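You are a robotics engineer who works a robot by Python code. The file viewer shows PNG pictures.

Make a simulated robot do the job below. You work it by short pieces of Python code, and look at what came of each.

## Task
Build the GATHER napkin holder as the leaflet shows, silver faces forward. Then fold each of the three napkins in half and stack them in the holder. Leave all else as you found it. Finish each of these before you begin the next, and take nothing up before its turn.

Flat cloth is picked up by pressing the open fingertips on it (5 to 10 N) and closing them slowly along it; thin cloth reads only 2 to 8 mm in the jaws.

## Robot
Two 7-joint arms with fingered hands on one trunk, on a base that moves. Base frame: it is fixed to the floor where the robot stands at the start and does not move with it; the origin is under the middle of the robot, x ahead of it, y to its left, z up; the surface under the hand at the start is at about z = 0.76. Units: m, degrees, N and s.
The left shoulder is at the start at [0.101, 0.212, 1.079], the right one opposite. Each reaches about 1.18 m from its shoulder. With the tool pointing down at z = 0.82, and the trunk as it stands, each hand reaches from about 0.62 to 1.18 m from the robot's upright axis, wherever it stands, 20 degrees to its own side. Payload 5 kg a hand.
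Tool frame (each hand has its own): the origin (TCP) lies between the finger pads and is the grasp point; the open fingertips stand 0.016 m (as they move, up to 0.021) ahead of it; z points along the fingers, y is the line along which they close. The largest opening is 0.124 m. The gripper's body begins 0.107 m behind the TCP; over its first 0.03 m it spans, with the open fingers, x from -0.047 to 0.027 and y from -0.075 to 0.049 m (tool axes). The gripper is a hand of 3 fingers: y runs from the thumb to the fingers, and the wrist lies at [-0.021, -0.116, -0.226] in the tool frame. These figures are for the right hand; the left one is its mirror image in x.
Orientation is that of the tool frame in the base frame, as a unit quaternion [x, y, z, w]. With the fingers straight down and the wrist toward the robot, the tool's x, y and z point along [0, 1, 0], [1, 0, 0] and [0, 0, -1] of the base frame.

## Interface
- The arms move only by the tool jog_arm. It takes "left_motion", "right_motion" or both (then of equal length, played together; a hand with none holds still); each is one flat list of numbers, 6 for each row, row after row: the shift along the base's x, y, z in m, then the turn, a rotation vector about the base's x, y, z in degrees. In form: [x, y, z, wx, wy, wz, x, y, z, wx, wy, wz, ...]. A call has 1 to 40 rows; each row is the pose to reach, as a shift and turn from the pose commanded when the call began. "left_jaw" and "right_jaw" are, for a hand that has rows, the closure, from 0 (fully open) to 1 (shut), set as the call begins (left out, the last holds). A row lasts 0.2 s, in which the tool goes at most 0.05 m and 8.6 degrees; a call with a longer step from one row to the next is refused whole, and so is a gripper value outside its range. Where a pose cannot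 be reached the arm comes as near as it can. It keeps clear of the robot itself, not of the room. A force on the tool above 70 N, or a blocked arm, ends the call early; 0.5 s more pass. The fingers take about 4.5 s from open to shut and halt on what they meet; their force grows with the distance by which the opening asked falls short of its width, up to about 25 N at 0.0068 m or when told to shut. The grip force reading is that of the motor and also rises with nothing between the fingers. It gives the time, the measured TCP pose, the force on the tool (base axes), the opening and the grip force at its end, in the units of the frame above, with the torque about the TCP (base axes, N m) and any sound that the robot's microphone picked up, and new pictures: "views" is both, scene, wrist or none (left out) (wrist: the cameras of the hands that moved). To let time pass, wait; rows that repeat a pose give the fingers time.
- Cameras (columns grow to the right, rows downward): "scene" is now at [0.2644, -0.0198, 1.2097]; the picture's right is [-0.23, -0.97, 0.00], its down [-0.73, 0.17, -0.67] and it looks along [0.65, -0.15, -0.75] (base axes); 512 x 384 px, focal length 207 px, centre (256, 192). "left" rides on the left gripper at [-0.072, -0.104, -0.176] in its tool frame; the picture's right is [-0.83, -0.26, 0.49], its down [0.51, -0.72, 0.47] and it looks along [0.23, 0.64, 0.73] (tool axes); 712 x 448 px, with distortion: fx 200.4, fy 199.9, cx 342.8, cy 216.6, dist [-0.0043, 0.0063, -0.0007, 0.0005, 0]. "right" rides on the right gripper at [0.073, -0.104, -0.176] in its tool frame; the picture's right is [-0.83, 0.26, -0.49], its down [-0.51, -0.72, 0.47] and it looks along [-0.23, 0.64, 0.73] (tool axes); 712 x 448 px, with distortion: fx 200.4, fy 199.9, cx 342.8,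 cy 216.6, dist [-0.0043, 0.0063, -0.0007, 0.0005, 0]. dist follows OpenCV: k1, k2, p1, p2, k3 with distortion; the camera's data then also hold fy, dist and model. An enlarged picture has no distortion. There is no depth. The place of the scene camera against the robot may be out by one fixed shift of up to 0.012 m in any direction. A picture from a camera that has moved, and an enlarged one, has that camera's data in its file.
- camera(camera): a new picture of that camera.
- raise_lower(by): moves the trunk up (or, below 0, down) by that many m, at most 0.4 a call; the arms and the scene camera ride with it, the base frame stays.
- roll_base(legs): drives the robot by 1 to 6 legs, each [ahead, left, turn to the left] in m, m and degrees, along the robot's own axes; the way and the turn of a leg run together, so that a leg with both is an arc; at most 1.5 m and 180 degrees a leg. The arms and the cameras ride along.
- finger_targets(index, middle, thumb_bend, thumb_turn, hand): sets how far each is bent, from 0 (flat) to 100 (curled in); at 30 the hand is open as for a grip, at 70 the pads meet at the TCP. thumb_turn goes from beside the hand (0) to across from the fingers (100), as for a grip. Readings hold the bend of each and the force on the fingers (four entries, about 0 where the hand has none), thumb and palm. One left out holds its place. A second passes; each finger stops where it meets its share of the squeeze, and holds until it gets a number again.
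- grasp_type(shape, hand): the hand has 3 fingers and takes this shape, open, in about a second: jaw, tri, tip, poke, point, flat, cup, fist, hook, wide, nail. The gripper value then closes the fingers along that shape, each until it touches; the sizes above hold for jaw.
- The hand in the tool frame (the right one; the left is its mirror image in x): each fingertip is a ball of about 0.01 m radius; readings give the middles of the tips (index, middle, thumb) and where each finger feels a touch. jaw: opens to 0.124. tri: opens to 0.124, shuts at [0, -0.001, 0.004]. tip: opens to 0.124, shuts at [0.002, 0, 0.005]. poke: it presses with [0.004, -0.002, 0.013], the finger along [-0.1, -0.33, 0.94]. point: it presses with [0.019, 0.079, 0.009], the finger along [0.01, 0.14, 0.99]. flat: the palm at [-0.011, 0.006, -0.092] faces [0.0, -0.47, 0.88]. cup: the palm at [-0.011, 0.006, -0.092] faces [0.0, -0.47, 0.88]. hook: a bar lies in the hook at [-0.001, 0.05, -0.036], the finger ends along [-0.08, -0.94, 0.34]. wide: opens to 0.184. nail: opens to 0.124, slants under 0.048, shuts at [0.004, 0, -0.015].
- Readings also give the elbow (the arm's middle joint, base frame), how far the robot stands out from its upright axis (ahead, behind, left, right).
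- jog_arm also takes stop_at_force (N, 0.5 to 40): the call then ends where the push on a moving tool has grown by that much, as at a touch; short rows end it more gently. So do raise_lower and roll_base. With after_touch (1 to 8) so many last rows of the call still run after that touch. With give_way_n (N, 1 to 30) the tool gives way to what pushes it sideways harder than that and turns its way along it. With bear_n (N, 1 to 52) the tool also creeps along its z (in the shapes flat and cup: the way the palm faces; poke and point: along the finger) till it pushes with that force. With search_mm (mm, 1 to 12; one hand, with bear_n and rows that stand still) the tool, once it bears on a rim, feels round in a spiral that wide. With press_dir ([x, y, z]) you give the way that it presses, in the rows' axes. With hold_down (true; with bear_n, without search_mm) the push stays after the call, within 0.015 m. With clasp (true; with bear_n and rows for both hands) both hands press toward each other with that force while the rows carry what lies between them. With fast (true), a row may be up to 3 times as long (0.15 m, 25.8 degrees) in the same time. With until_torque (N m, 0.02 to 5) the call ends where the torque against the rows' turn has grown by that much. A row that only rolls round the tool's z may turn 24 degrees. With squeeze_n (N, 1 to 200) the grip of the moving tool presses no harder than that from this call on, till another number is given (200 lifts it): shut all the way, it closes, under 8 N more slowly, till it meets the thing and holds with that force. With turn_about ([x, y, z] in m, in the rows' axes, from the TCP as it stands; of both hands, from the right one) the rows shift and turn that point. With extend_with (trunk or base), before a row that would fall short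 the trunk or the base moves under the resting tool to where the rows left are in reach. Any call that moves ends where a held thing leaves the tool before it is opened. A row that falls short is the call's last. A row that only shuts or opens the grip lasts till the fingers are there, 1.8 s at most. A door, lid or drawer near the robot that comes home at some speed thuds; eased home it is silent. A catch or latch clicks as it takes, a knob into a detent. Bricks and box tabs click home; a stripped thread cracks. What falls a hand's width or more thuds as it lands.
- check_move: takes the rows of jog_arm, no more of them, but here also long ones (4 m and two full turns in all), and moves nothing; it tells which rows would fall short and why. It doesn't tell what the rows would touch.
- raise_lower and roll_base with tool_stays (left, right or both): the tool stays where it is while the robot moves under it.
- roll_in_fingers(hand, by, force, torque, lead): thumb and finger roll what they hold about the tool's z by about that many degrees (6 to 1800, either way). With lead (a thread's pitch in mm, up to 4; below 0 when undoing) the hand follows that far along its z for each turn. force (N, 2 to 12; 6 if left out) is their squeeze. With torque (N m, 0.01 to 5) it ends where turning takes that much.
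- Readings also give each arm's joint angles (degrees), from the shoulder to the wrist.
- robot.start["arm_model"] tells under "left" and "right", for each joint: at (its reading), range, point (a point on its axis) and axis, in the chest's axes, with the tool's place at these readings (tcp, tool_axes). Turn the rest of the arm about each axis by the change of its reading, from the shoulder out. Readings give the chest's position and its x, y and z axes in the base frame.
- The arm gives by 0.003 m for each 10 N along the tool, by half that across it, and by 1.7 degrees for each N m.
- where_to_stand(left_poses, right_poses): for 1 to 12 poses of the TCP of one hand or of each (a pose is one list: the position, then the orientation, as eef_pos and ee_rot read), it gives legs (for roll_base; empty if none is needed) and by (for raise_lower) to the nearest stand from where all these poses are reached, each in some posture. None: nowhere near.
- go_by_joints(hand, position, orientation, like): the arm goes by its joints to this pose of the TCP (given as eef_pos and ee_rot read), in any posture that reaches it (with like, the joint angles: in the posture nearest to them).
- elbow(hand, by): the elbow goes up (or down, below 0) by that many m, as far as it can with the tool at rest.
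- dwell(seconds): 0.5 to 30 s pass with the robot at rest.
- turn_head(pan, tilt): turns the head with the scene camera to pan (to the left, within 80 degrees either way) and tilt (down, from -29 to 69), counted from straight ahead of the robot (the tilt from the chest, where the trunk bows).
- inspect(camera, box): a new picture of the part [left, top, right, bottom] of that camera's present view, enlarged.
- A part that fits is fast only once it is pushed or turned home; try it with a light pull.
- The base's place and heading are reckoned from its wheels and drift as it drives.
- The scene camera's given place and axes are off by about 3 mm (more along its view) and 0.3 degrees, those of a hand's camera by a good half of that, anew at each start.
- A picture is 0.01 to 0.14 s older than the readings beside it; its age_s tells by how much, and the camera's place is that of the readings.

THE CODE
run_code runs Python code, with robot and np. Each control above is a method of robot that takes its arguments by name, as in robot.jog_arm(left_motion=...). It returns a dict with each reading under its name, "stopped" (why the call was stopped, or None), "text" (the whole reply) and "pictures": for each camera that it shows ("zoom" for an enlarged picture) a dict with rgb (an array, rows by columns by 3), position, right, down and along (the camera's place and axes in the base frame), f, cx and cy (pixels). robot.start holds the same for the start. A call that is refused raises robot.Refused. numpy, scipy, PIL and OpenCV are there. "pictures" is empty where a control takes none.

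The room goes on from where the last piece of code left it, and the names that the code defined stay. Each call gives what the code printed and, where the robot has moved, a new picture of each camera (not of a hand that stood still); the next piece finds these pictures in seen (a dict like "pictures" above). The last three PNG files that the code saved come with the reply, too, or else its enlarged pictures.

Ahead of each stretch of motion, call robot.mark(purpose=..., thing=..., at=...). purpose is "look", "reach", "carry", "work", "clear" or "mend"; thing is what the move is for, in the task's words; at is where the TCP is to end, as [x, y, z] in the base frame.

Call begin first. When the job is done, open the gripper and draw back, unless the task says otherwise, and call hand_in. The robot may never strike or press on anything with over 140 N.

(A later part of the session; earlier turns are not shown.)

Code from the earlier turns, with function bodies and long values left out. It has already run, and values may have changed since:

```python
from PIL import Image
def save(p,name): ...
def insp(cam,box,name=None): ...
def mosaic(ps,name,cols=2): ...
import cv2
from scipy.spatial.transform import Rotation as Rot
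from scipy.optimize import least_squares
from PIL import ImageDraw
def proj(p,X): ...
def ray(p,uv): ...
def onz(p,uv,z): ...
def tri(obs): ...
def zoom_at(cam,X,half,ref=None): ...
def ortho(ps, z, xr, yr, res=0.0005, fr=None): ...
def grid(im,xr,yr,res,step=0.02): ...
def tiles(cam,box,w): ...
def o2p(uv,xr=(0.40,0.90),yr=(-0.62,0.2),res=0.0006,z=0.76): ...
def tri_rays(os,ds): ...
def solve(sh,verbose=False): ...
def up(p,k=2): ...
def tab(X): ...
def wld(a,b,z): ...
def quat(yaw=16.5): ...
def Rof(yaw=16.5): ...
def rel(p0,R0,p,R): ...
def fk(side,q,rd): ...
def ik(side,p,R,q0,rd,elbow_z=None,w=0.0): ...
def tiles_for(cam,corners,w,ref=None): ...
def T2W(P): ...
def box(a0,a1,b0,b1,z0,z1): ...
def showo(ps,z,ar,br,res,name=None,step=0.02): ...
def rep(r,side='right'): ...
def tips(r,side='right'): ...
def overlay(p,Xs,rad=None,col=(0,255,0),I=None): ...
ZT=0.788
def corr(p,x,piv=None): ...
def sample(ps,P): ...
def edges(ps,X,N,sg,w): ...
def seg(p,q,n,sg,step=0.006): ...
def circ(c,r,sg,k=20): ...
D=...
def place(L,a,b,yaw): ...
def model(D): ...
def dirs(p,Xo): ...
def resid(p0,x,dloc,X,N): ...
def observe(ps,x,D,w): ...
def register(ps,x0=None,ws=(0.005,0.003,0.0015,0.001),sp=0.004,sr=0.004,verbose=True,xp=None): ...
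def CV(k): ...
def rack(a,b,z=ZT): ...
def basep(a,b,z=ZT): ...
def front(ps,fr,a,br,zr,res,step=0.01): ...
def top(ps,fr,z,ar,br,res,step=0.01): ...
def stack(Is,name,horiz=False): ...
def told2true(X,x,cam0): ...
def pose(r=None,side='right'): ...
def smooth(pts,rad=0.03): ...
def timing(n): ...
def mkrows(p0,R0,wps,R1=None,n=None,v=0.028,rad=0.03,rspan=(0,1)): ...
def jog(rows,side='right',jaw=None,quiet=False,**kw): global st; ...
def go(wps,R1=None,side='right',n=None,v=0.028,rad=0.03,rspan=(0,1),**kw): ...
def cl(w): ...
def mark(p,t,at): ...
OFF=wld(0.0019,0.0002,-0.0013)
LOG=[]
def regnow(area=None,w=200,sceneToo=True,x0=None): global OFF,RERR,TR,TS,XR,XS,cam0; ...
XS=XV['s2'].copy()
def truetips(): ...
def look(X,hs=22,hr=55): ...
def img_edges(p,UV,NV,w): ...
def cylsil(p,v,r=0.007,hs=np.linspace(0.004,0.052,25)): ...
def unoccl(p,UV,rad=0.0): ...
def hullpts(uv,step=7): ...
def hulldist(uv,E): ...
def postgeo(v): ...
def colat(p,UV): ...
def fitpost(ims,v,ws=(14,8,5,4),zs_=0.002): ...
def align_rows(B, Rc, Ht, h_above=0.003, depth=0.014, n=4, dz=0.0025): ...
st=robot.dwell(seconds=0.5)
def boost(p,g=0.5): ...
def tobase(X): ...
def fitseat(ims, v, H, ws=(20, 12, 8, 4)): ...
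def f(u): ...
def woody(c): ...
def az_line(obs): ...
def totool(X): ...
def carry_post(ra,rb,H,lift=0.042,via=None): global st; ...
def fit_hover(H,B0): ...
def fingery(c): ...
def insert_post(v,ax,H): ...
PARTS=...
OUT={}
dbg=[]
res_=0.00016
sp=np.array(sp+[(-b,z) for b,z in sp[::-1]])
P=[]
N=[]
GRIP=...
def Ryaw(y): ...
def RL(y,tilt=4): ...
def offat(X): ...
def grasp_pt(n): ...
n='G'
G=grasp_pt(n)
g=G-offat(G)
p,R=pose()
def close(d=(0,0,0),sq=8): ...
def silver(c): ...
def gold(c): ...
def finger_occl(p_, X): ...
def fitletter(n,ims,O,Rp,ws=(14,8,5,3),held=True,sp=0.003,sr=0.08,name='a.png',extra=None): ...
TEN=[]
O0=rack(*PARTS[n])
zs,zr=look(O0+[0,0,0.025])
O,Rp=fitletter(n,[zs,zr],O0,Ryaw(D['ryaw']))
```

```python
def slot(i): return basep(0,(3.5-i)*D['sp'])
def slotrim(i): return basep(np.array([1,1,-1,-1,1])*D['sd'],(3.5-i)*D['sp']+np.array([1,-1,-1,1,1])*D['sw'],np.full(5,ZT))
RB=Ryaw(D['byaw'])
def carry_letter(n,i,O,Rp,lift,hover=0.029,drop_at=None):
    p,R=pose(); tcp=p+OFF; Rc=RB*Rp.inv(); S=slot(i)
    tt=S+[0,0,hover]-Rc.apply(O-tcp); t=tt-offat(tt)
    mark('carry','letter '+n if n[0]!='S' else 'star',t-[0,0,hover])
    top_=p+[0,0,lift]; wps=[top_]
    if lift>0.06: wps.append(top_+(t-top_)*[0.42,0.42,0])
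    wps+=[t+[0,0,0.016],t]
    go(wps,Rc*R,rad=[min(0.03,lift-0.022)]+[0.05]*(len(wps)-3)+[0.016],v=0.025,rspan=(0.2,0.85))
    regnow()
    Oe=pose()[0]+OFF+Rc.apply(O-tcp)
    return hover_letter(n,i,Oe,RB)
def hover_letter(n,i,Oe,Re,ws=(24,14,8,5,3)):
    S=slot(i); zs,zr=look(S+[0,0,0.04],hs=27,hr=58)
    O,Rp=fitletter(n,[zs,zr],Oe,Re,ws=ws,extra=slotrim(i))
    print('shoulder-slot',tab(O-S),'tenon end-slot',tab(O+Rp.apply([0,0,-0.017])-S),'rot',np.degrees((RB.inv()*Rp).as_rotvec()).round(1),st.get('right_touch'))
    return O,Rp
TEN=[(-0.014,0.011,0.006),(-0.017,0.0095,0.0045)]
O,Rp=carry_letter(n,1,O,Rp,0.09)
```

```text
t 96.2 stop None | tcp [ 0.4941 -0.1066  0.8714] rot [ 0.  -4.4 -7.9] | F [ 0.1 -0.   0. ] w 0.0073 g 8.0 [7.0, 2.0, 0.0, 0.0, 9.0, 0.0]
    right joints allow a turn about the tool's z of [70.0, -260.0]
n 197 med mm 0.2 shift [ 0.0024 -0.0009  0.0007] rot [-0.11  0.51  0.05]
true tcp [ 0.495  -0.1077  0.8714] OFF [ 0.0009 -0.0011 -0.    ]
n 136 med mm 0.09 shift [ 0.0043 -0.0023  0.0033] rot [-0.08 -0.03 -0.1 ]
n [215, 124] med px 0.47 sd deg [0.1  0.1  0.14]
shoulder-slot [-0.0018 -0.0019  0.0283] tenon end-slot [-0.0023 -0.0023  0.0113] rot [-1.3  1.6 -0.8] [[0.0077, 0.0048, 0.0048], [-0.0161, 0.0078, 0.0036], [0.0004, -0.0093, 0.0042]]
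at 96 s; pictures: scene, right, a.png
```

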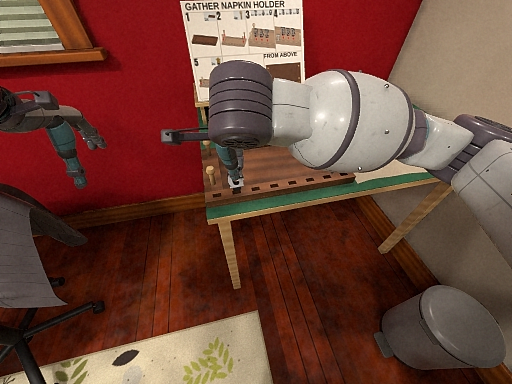

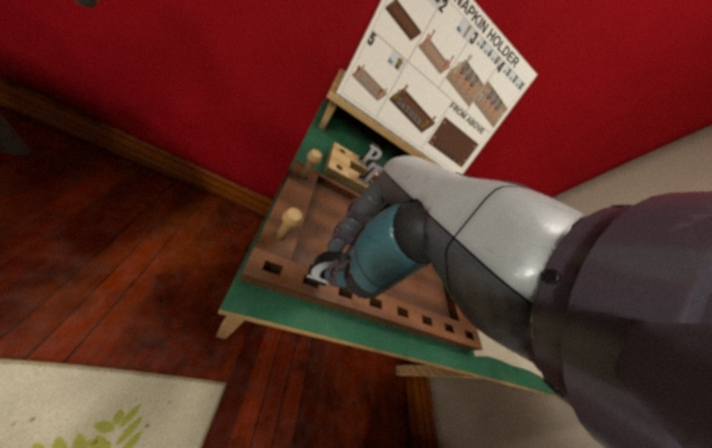

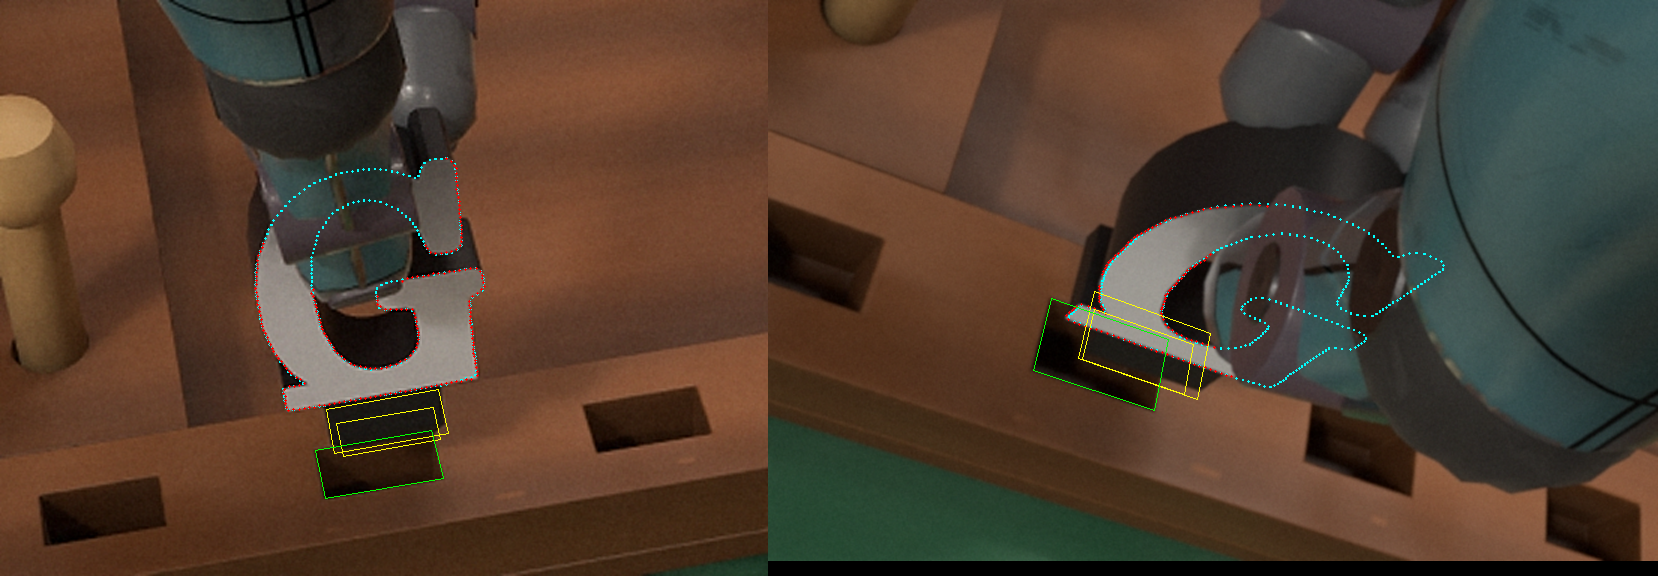

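```python
def insert_letter(n,i,O,Rp,over=0.0012,stop=4,tl=0.016):
    S=slot(i); Rc=RB*Rp.inv(); B=O+Rp.apply([0,0,-tl])
    rows,pt=align_rows(B,Rc,S,depth=tl+over,n=3,dz=0.003)
    jog(np.r_[rows,rows[-1:]],stop_at_force=stop); print('left to go',round(pose()[0][2]-(pt[2]-tl),4))
    regnow()
    return hover_letter(n,i,S,RB,ws=(16,8,5,3))
O,Rp=insert_letter(n,1,O,Rp)
```

```text
t 99.0 stop stopped in row 11 (right hand): the force on the tool changed by as much as was asked; the commanded pose now lies on the row's line, as far along as the tool got | tcp [ 0.4951 -0.106   0.8433] rot [ 1.5 -6.2 -7.1] | F [-0.1 -0.6  1. ] w 0.0073 g 8.2 [7.4, 2.0, 0.0, 0.0, 9.5, 0.0]
    right joints allow a turn about the tool's z of [70.0, -260.0]
    stopped in row 11 (right hand) the force on the tool changed by as much as was asked; the commanded pose now lies on the row's line, as far along as the tool got
left to go 0.0002
n 170 med mm 0.19 shift [ 0.0022 -0.0011  0.0014] rot [-0.    0.56  0.01]
true tcp [ 0.4957 -0.1071  0.8436] OFF [ 0.0006 -0.0011  0.0003]
n 98 med mm 0.1 shift [ 0.0044 -0.002   0.0034] rot [-0.1  -0.02 -0.13]
n [194, 126] med px 0.49 sd deg [0.11 0.09 0.15]
shoulder-slot [0.0004 0.     0.0001] tenon end-slot [ 0.0003 -0.0001 -0.0169] rot [-0.3  0.3 -0.6] [[0.0081, 0.0046, 0.0045], [-0.0158, 0.0066, 0.0041], [0.0015, -0.0088, 0.0054]]
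at 99 s; pictures: scene, right, a.png
```

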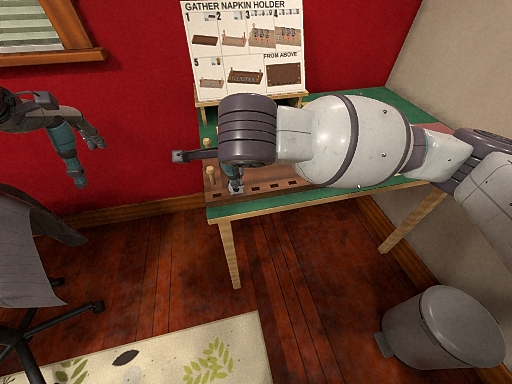

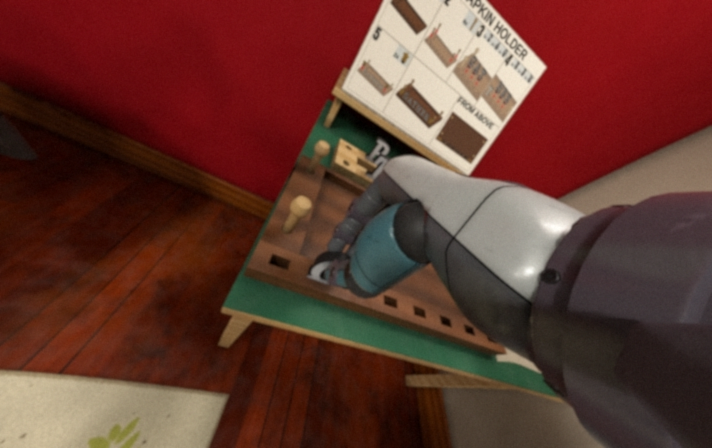

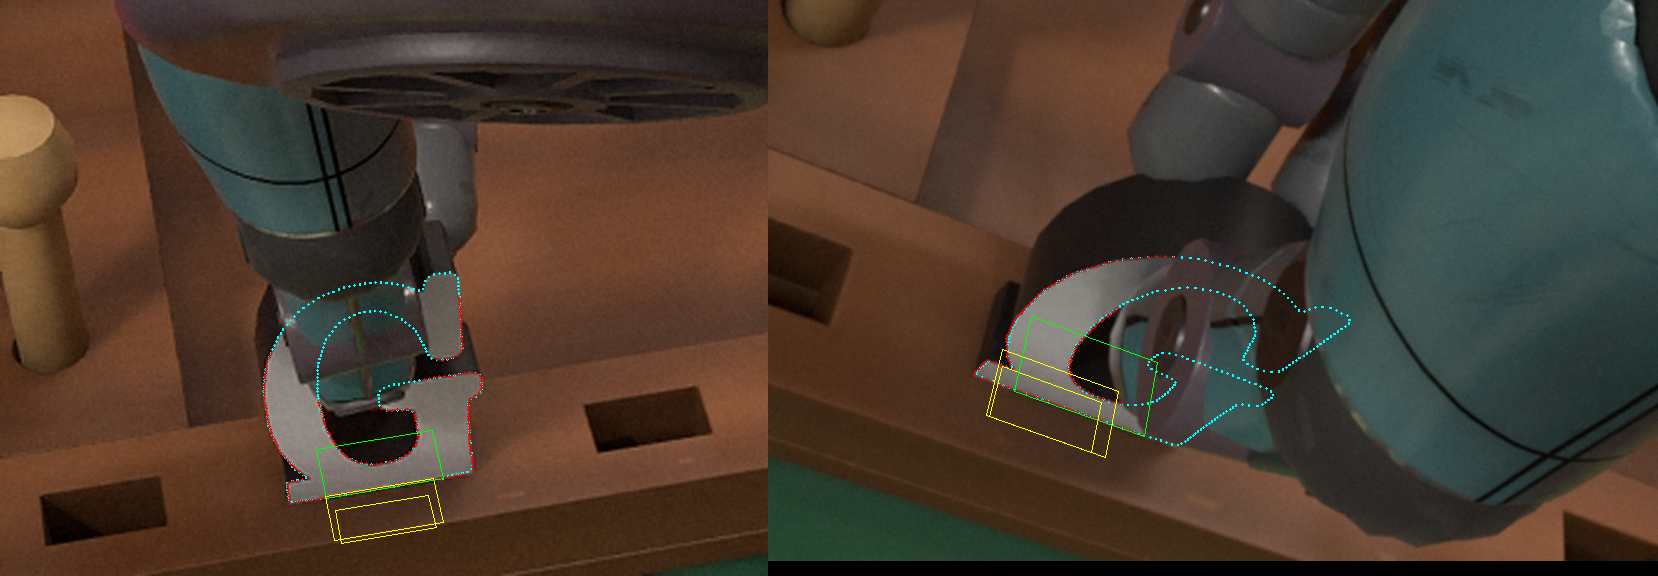

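```python
mark('work','letter G',pose()[0])
z0=pose()[0][2]
jog(np.zeros((6,6)),bear_n=14,press_dir=[0,0,-1],squeeze_n=18)
z1=pose()[0][2]
jog([[0,0,z,0,0,0] for z in (0.004,0.008,0.010,0.011,0.011,0.011)]); print('sank',z0-z1,'rose',pose()[0][2]-z1,st.get('right_mean force'))
regnow(); O,Rp=hover_letter(n,1,slot(1),RB,ws=(20,12,8,5,3))
```

```text
t 100.4 stop None | tcp [ 0.4948 -0.1059  0.8414] rot [ 1.6 -6.5 -7.1] | F [ 0.8 -1.2 14.3] w 0.008 g 18.3 [14.7, 6.2, 0.1, 0.0, 20.0, 0.0]
    right joints allow a turn about the tool's z of [70.0, -260.0]
t 101.7 stop None | tcp [ 0.4952 -0.1055  0.8465] rot [ 1.5 -6.2 -7.1] | F [-0.2 -0.3 -0.1] w 0.0077 g 17.8 [13.1, 4.9, 0.1, 0.0, 18.2, 0.0]
    right joints allow a turn about the tool's z of [70.0, -260.0]
sank 0.0019000000000000128 rose 0.005099999999999993 [-0.15, -0.17, -0.11]
n 175 med mm 0.19 shift [ 0.0022 -0.0014  0.0014] rot [0.01 0.56 0.05]
true tcp [ 0.4959 -0.1068  0.8468] OFF [ 0.0007 -0.0013  0.0003]
n 99 med mm 0.1 shift [ 0.0039 -0.0018  0.0028] rot [-0.13 -0.1  -0.13]
n [211, 123] med px 0.5 sd deg [0.1  0.09 0.14]
shoulder-slot [-0.0002 -0.0006  0.004 ] tenon end-slot [-0.0005 -0.001  -0.013 ] rot [-1.2  1.  -2.6] [[0.0078, 0.0042, 0.0046], [-0.0161, 0.007, 0.0037], [-0.0005, -0.0073, 0.0035]]
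at 102 s; pictures: scene, right, a.png
```

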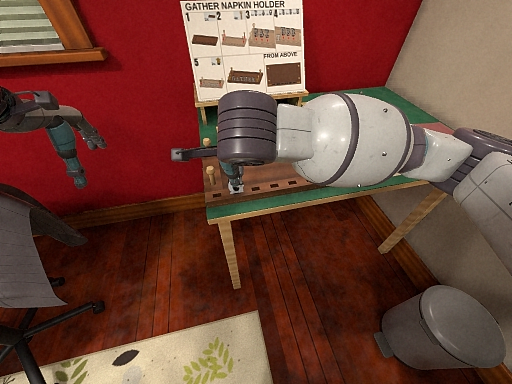

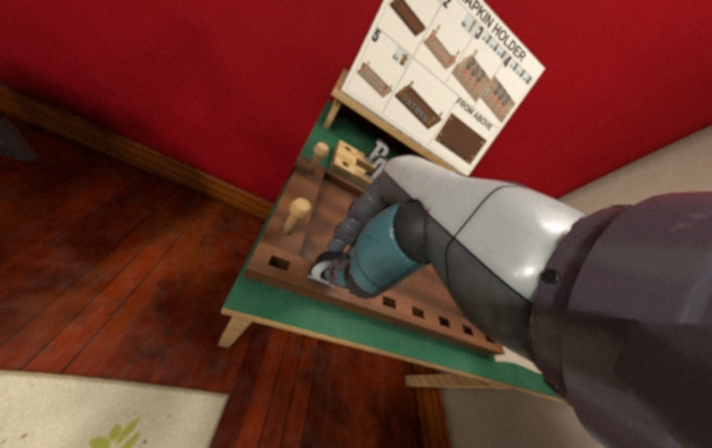

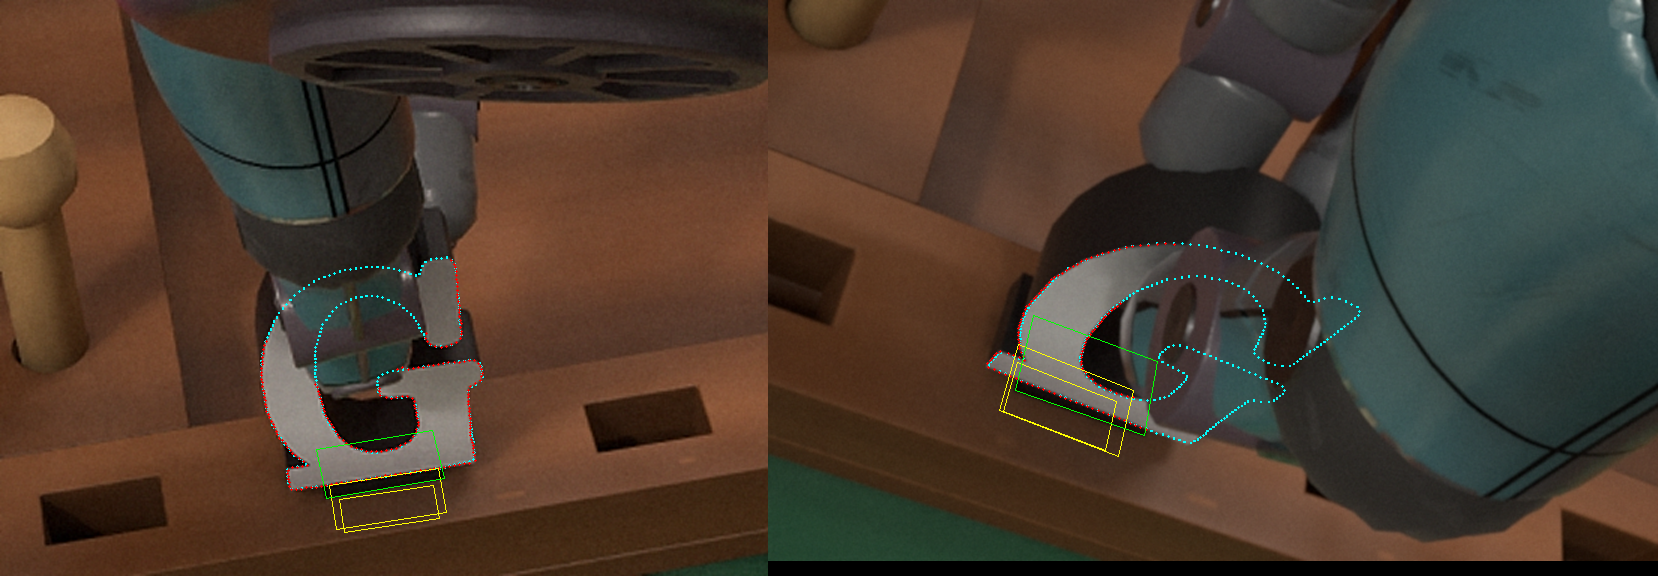

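```python
def reseat(O,Rp,S,over=0.001,n=3):
    p,R=pose(); tcp=p+OFF; Rc=RB*Rp.inv(); d=(S-[0,0,over]-Rc.apply(O-tcp))-tcp; rv=np.degrees(Rc.as_rotvec())
    jog([np.r_[d[:2]*min(1,u*1.6),d[2]*u,rv*min(1,u*1.6)] for u in timing(n)])
def fetch(nn,prev,rise=0.045,w=0.027,hi=None,tilt=4):
    global n
    n=nn; G=grasp_pt(n); g=G-offat(G); zt=ZT+0.095
    mark('clear',prev,pose()[0]+[0,0,0.03])
    jog(np.zeros((3,6)),jaw=cl(w),quiet=True,squeeze_n=8)
    p,R=pose(); mark('reach','letter '+n if n[0]!='S' else 'star',g)
    go([np.r_[p[:2],zt],np.r_[g[:2],zt],g],RL(0.5,tilt),v=0.026,rad=[0.02,0.02],rspan=(0.2,0.7))
    regnow(); print('grip point in tool',totool(G),st['right_fingertips'])
    return G
def checkslots(lst,name='b.png'):
    Is=[]
    for n_,i in lst:
        zs=corr(up(zoom_at('scene',slot(i)+[0,0,0.025],20),1),XS)
        O_,R_=fitletter(n_,[zs],slot(i),RB,ws=(10,6,4,3),held=False,sp=0.001,sr=0.02,name=None)
        print(n_,'shoulder-slot',tab(O_-slot(i)),'rot',np.degrees((RB.inv()*R_).as_rotvec()).round(1)); Is.append(zs['rgb'])
    stack(Is,name,True)
mark('carry','letter G',pose()[0]-[0,0,0.004])
reseat(O,Rp,slot(1))
G=fetch('A','letter G')
checkslots([('G',1)])
zs,zr=look(G+[0,0,0.005]); stack([zs['rgb'],zr['rgb']],'a.png',True)
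```

```text
t 102.6 stop None | tcp [ 0.4952 -0.1061  0.8425] rot [ 2.9 -7.1 -4.6] | F [ 0.  -0.9  3.3] w 0.0075 g 18.1 [13.1, 5.2, 0.0, 0.0, 18.2, 0.0]
    right joints allow a turn about the tool's z of [70.0, -260.0]
t 108.7 stop None | tcp [ 0.762 -0.376  0.812] rot [-0.3 -4.   0.4] | F [ 0.2 -0.2  0.1] w 0.027 g 0.1 [0.0, 0.1, 0.0, 0.0, 0.0, 0.0]
    right joints allow a turn about the tool's z of [160.0, -140.0]
n 151 med mm 0.1 shift [ 0.0023 -0.0021 -0.0004] rot [0.29 0.3  0.15]
true tcp [ 0.7636 -0.377   0.8106] OFF [ 0.0016 -0.001  -0.0014]
n 343 med mm 0.1 shift [ 0.0041 -0.0018  0.0033] rot [-0.12 -0.05 -0.13]
grip point in tool [0.0011 0.0005 0.0001] [[0.0077, 0.0235, 0.005], [-0.0169, 0.0226, 0.0042], [0.0, -0.0235, 0.004]]
n [299] med px 0.45 sd deg [0.09 0.12 0.17]
G shoulder-slot [ 0.0005  0.0001 -0.0002] rot [0.1 0.8 0. ]
at 109 s; pictures: scene, right, b.png, a.png
```

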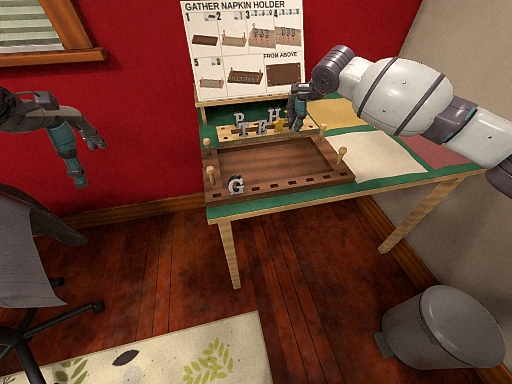

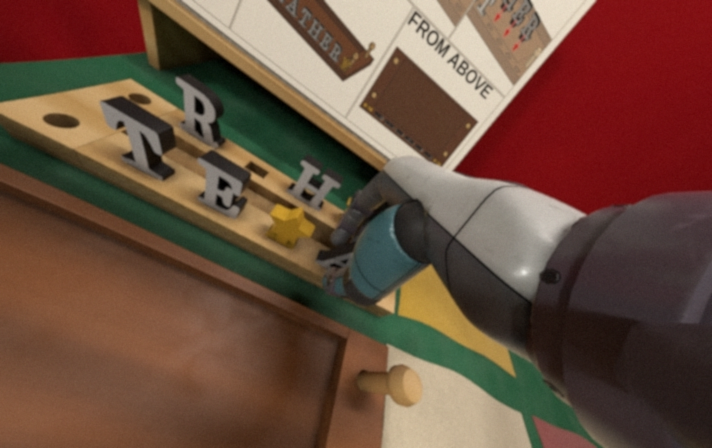

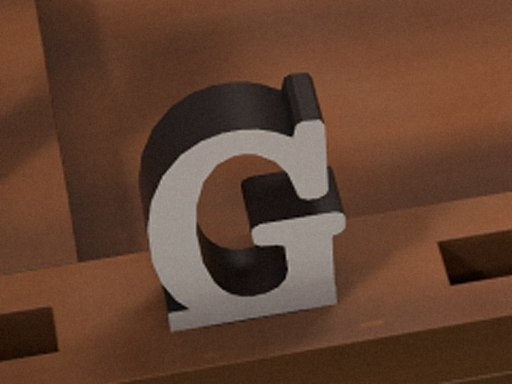

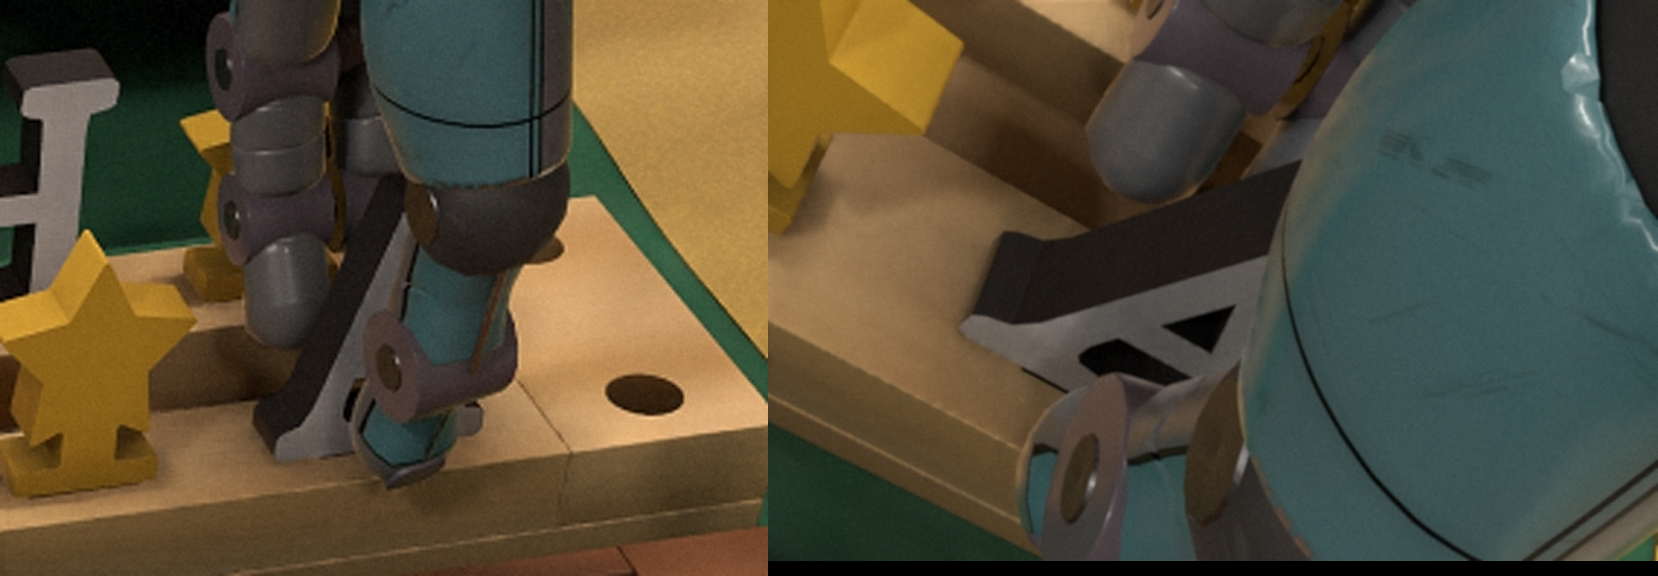

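```python
def grab(G,name='b.png'):
    e=G-(pose()[0]+OFF); close(e)
    regnow(sceneToo=False); O0=rack(*PARTS[n]); zs,zr=look(O0+[0,0,0.025])
    O,Rp=fitletter(n,[zs,zr],O0,Ryaw(D['ryaw']),ws=(20,14,8,5,3),name=name)
    rot=np.degrees((Ryaw(D['ryaw']).inv()*Rp).as_rotvec()); print('shift',tab(O-O0),'rot',rot.round(1))
    assert all(t is not None for t in st['right_touch']) and abs(rot).max()<12
    return O,Rp
O,Rp=grab(G)
O,Rp=carry_letter(n,2,O,Rp,0.056)
```

```text
t 110.0 stop None | tcp [ 0.762  -0.3748  0.8123] rot [-0.2 -3.9  0.4] | F [ 0.1 -0.   0.1] w 0.0095 g 8.0 [4.8, 2.7, 0.0, 0.1, 7.5, 0.1]
    right joints allow a turn about the tool's z of [160.0, -140.0]
[[0.0083, 0.0156, 0.0047], [-0.016, 0.0149, 0.0054], [-0.0003, -0.0149, 0.0026]] [[0.0091, 0.0075, 0.0045], [-0.0162, 0.0067, 0.004], [0.0, -0.0066, 0.0034]]
n 158 med mm 0.09 shift [ 0.0023 -0.0022 -0.0004] rot [0.3  0.28 0.16]
true tcp [ 0.7637 -0.3757  0.8109] OFF [ 0.0016 -0.001  -0.0014]
n [73, 66] med px 0.49 sd deg [0.23 0.22 0.26]
shift [-0.0005 -0.0006  0.0007] rot [0.  2.9 0.6]
t 113.8 stop None | tcp [ 0.4942 -0.1582  0.8386] rot [-0.3 -6.9 -0.8] | F [-0.2 -0.2 -0.3] w 0.009 g 8.0 [5.0, 2.4, 0.0, 0.1, 7.5, 0.0]
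    right joints allow a turn about the tool's z of [80.0, -250.0]
n 179 med mm 0.21 shift [ 0.0026 -0.0019  0.0008] rot [0.09 0.45 0.06]
true tcp [ 0.4956 -0.1597  0.8383] OFF [ 0.0014 -0.0015 -0.0003]
n 209 med mm 0.1 shift [ 0.004  -0.002   0.0031] rot [-0.11 -0.07 -0.12]
n [45, 64] med px 0.45 sd deg [0.69 0.67 0.61]
shoulder-slot [ 0.0004 -0.0011  0.0278] tenon end-slot [ 0.0005 -0.0015  0.0108] rot [-1.4 -0.3 -3.1] [[0.0078, 0.0065, 0.0035], [-0.0152, 0.0061, 0.0044], [0.0004, -0.0068, 0.0035]]
at 114 s; pictures: scene, right, b.png, a.png
```

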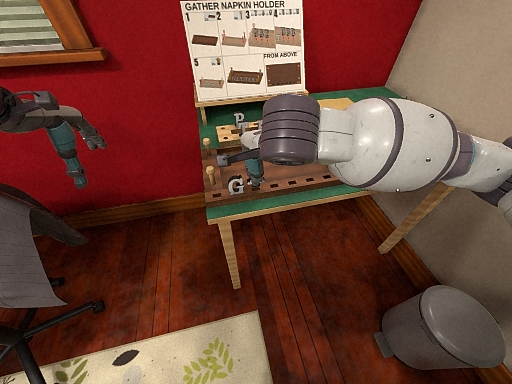

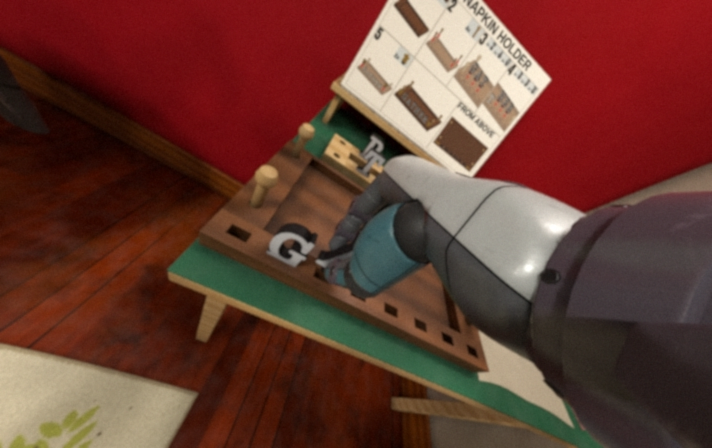

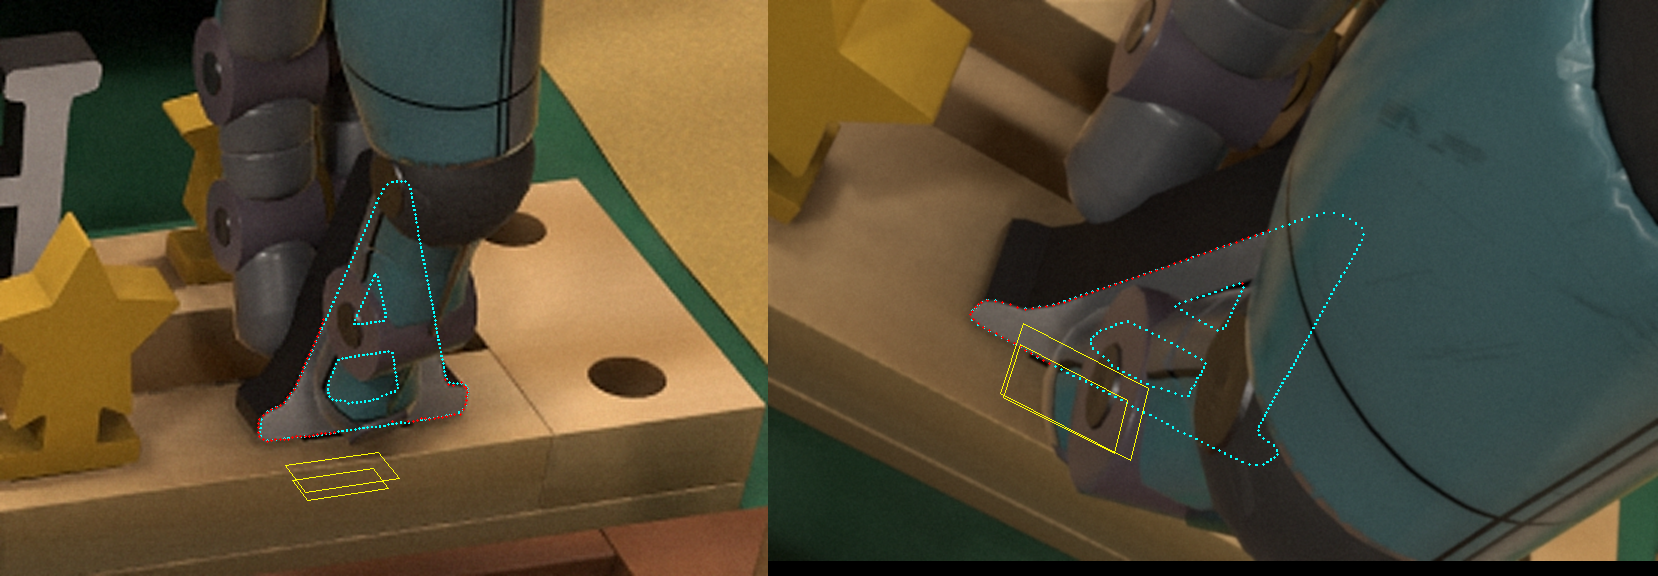

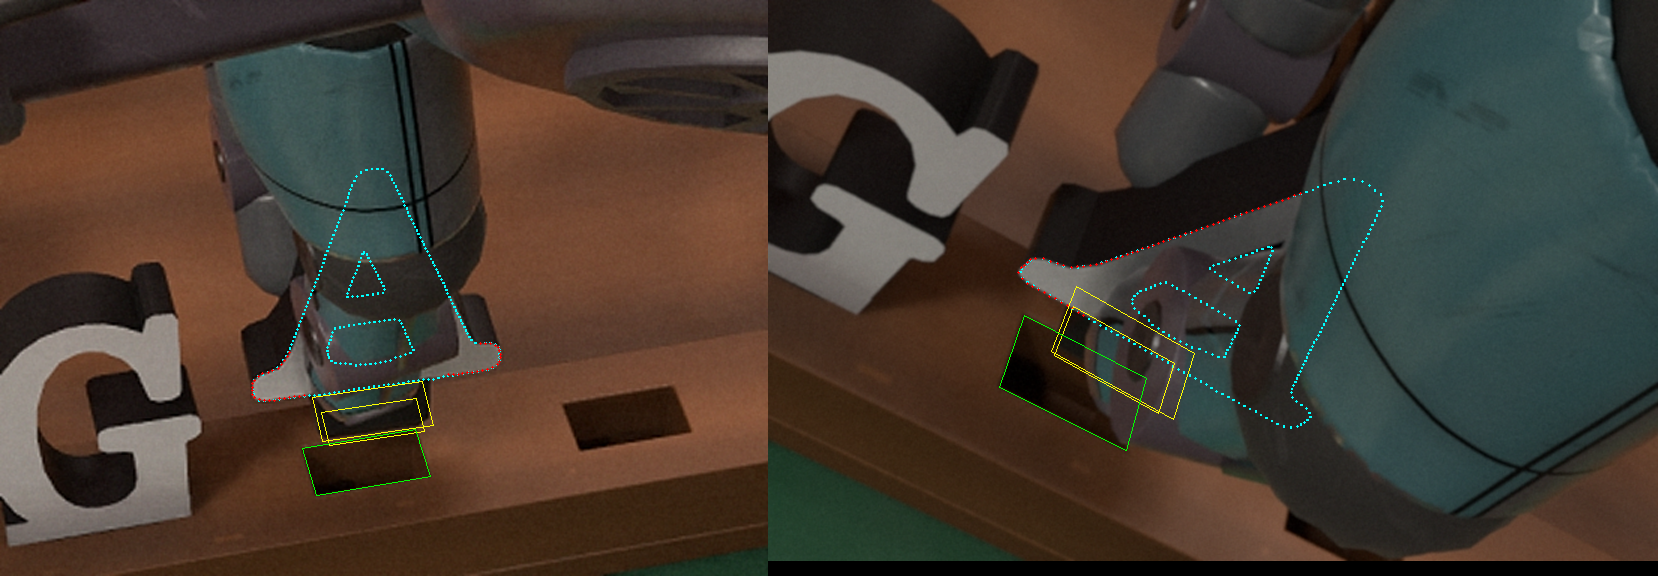

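```python
rv=(RB.inv()*Rp).as_rotvec(); Rp=RB*Rot.from_rotvec(rv*0.6)
O,Rp=insert_letter(n,2,O,Rp)
```

```text
t 116.2 stop None | tcp [ 0.494  -0.1575  0.8105] rot [ 0.5 -7.   0.9] | F [-0.1 -0.3  0.1] w 0.0092 g 7.8 [5.1, 2.6, 0.1, 0.1, 7.6, 0.0]
    right joints allow a turn about the tool's z of [80.0, -250.0]
left to go -0.0004
n 160 med mm 0.2 shift [ 0.0024 -0.0016  0.0014] rot [0.06 0.52 0.03]
true tcp [ 0.495  -0.1589  0.8107] OFF [ 0.001  -0.0014  0.0002]
n 212 med mm 0.09 shift [ 0.004  -0.0023  0.0031] rot [-0.09 -0.07 -0.11]
n [32, 64] med px 0.36 sd deg [0.65 0.67 0.57]
shoulder-slot [ 0.0005 -0.0002 -0.0003] tenon end-slot [ 0.0006 -0.0005 -0.0173] rot [-1.1 -0.3 -0.9] [[0.0082, 0.0072, 0.0041], [-0.0146, 0.0057, 0.0048], [0.0012, -0.007, 0.0031]]
at 116 s; pictures: scene, right, a.png
```

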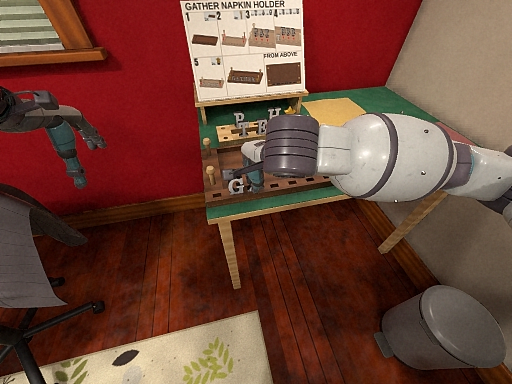

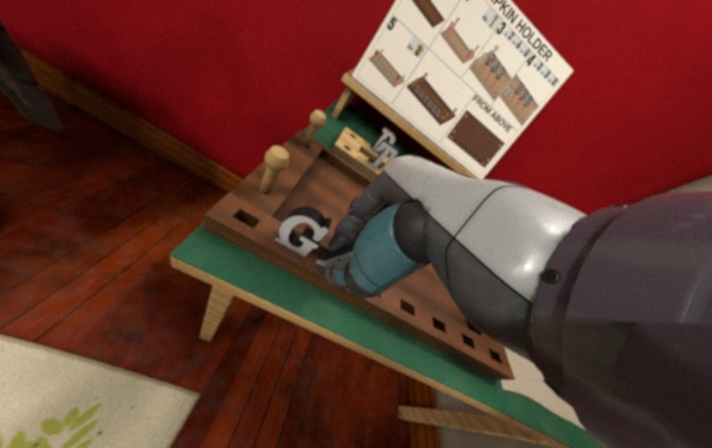

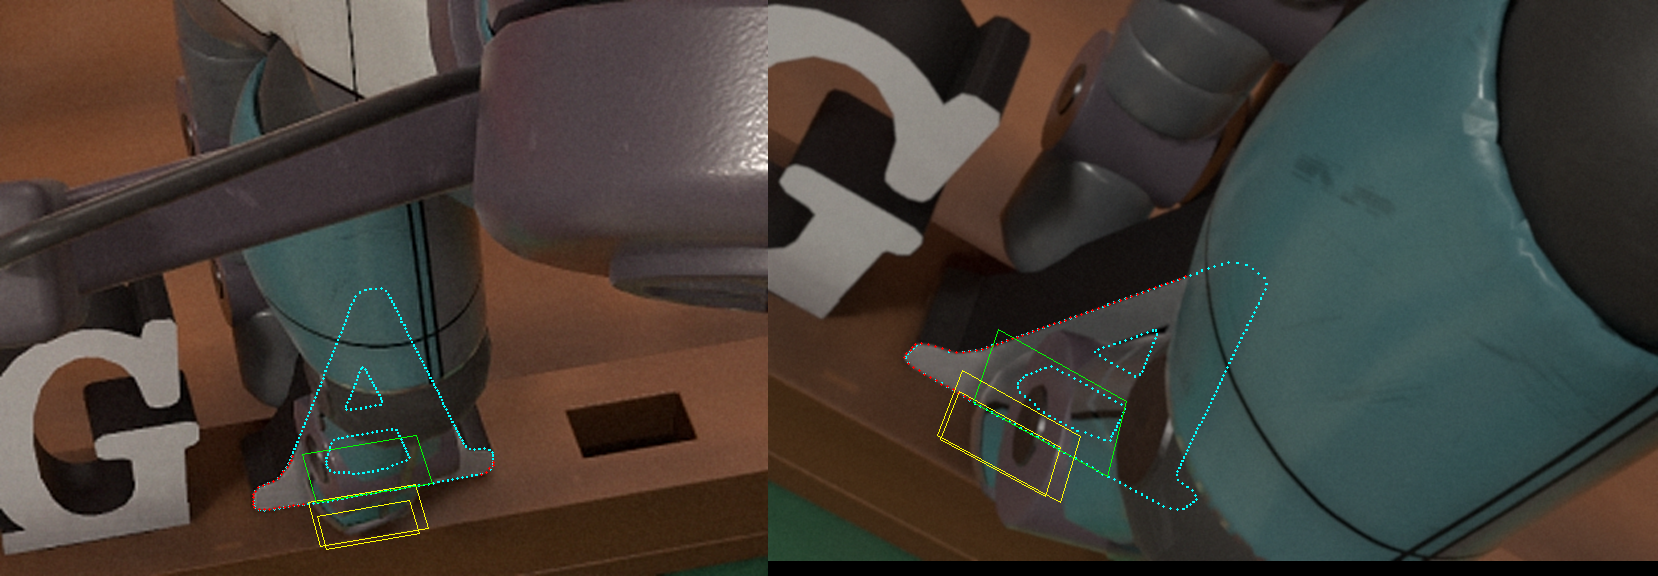

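```python
G=fetch('T','letter A')
checkslots([('G',1),('A',2)],'c.png')
assert np.linalg.norm(totool(G))<0.003
O,Rp=grab(G)
O,Rp=carry_letter(n,3,O,Rp,0.05)
```

```text
t 121.5 stop None | tcp [ 0.7608 -0.1797  0.8398] rot [ 0.2 -4.   0.6] | F [ 0.   0.1 -0.2] w 0.0285 g 0.1 [0.1, 0.0, 0.0, 0.0, 0.0, 0.0]
    right joints allow a turn about the tool's z of [140.0, -150.0]
n 199 med mm 0.11 shift [ 0.0022 -0.0018  0.0005] rot [0.21 0.41 0.15]
true tcp [ 0.7619 -0.1805  0.8393] OFF [ 0.0011 -0.0009 -0.0005]
n 327 med mm 0.1 shift [ 0.0042 -0.0022  0.0033] rot [-0.09 -0.05 -0.11]
grip point in tool [ 0.0001  0.0005 -0.0012] [[0.0081, 0.0238, 0.0051], [-0.0141, 0.0234, 0.0053], [-0.0001, -0.0236, 0.0028]]
n [299] med px 0.47 sd deg [0.09 0.11 0.17]
G shoulder-slot [0.0003 0.     0.0001] rot [0.2 0.8 0. ]
n [251] med px 0.48 sd deg [0.1  0.18 0.22]
A shoulder-slot [ 0.0005 -0.0001 -0.0002] rot [0.2 1.1 0.4]
t 122.9 stop None | tcp [ 0.7614 -0.1798  0.8421] rot [ 0.2 -4.   0.6] | F [-0.1 -0.3  0.3] w 0.0075 g 8.1 [2.9, 2.7, 0.1, 0.1, 5.5, 0.1]
    right joints allow a turn about the tool's z of [150.0, -150.0]
[[0.0079, 0.0149, 0.0045], [-0.0159, 0.0116, 0.0055], [0.0004, -0.0172, 0.0043]] [[0.0091, 0.0077, 0.0044], [-0.015, 0.0038, 0.0048], [-0.0015, -0.0074, 0.0038]]
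n 207 med mm 0.11 shift [ 0.002  -0.0016  0.    ] rot [0.15 0.32 0.13]
true tcp [ 0.7626 -0.1806  0.8413] OFF [ 0.0012 -0.0009 -0.0008]
n [169, 116] med px 0.5 sd deg [0.07 0.07 0.2 ]
shift [-0.0005 -0.0003  0.0002] rot [ 0.4  0.5 -5.1]
t 126.0 stop None | tcp [ 0.494  -0.214   0.8697] rot [ 0.1 -4.1  4.9] | F [-0.1 -0.2  0. ] w 0.0065 g 8.1 [5.1, 3.9, 0.1, 0.0, 9.0, 0.0]
    right joints allow a turn about the tool's z of [90.0, -240.0]
n 204 med mm 0.2 shift [ 0.0027 -0.0015  0.0009] rot [0.06 0.45 0.08]
true tcp [ 0.4955 -0.2152  0.8696] OFF [ 0.0015 -0.0012 -0.0001]
n 255 med mm 0.1 shift [ 0.0041 -0.0021  0.0032] rot [-0.1  -0.05 -0.11]
n [152, 115] med px 0.49 sd deg [0.09 0.07 0.16]
shoulder-slot [0.     0.0006 0.0284] tenon end-slot [-0.0002  0.0007  0.0114] rot [ 0.3  0.6 -1. ] [[0.0092, 0.0076, 0.0048], [-0.0147, 0.0043, 0.0055], [-0.0011, -0.0084, 0.0036]]
at 126 s; pictures: scene, right, c.png, b.png, a.png
```

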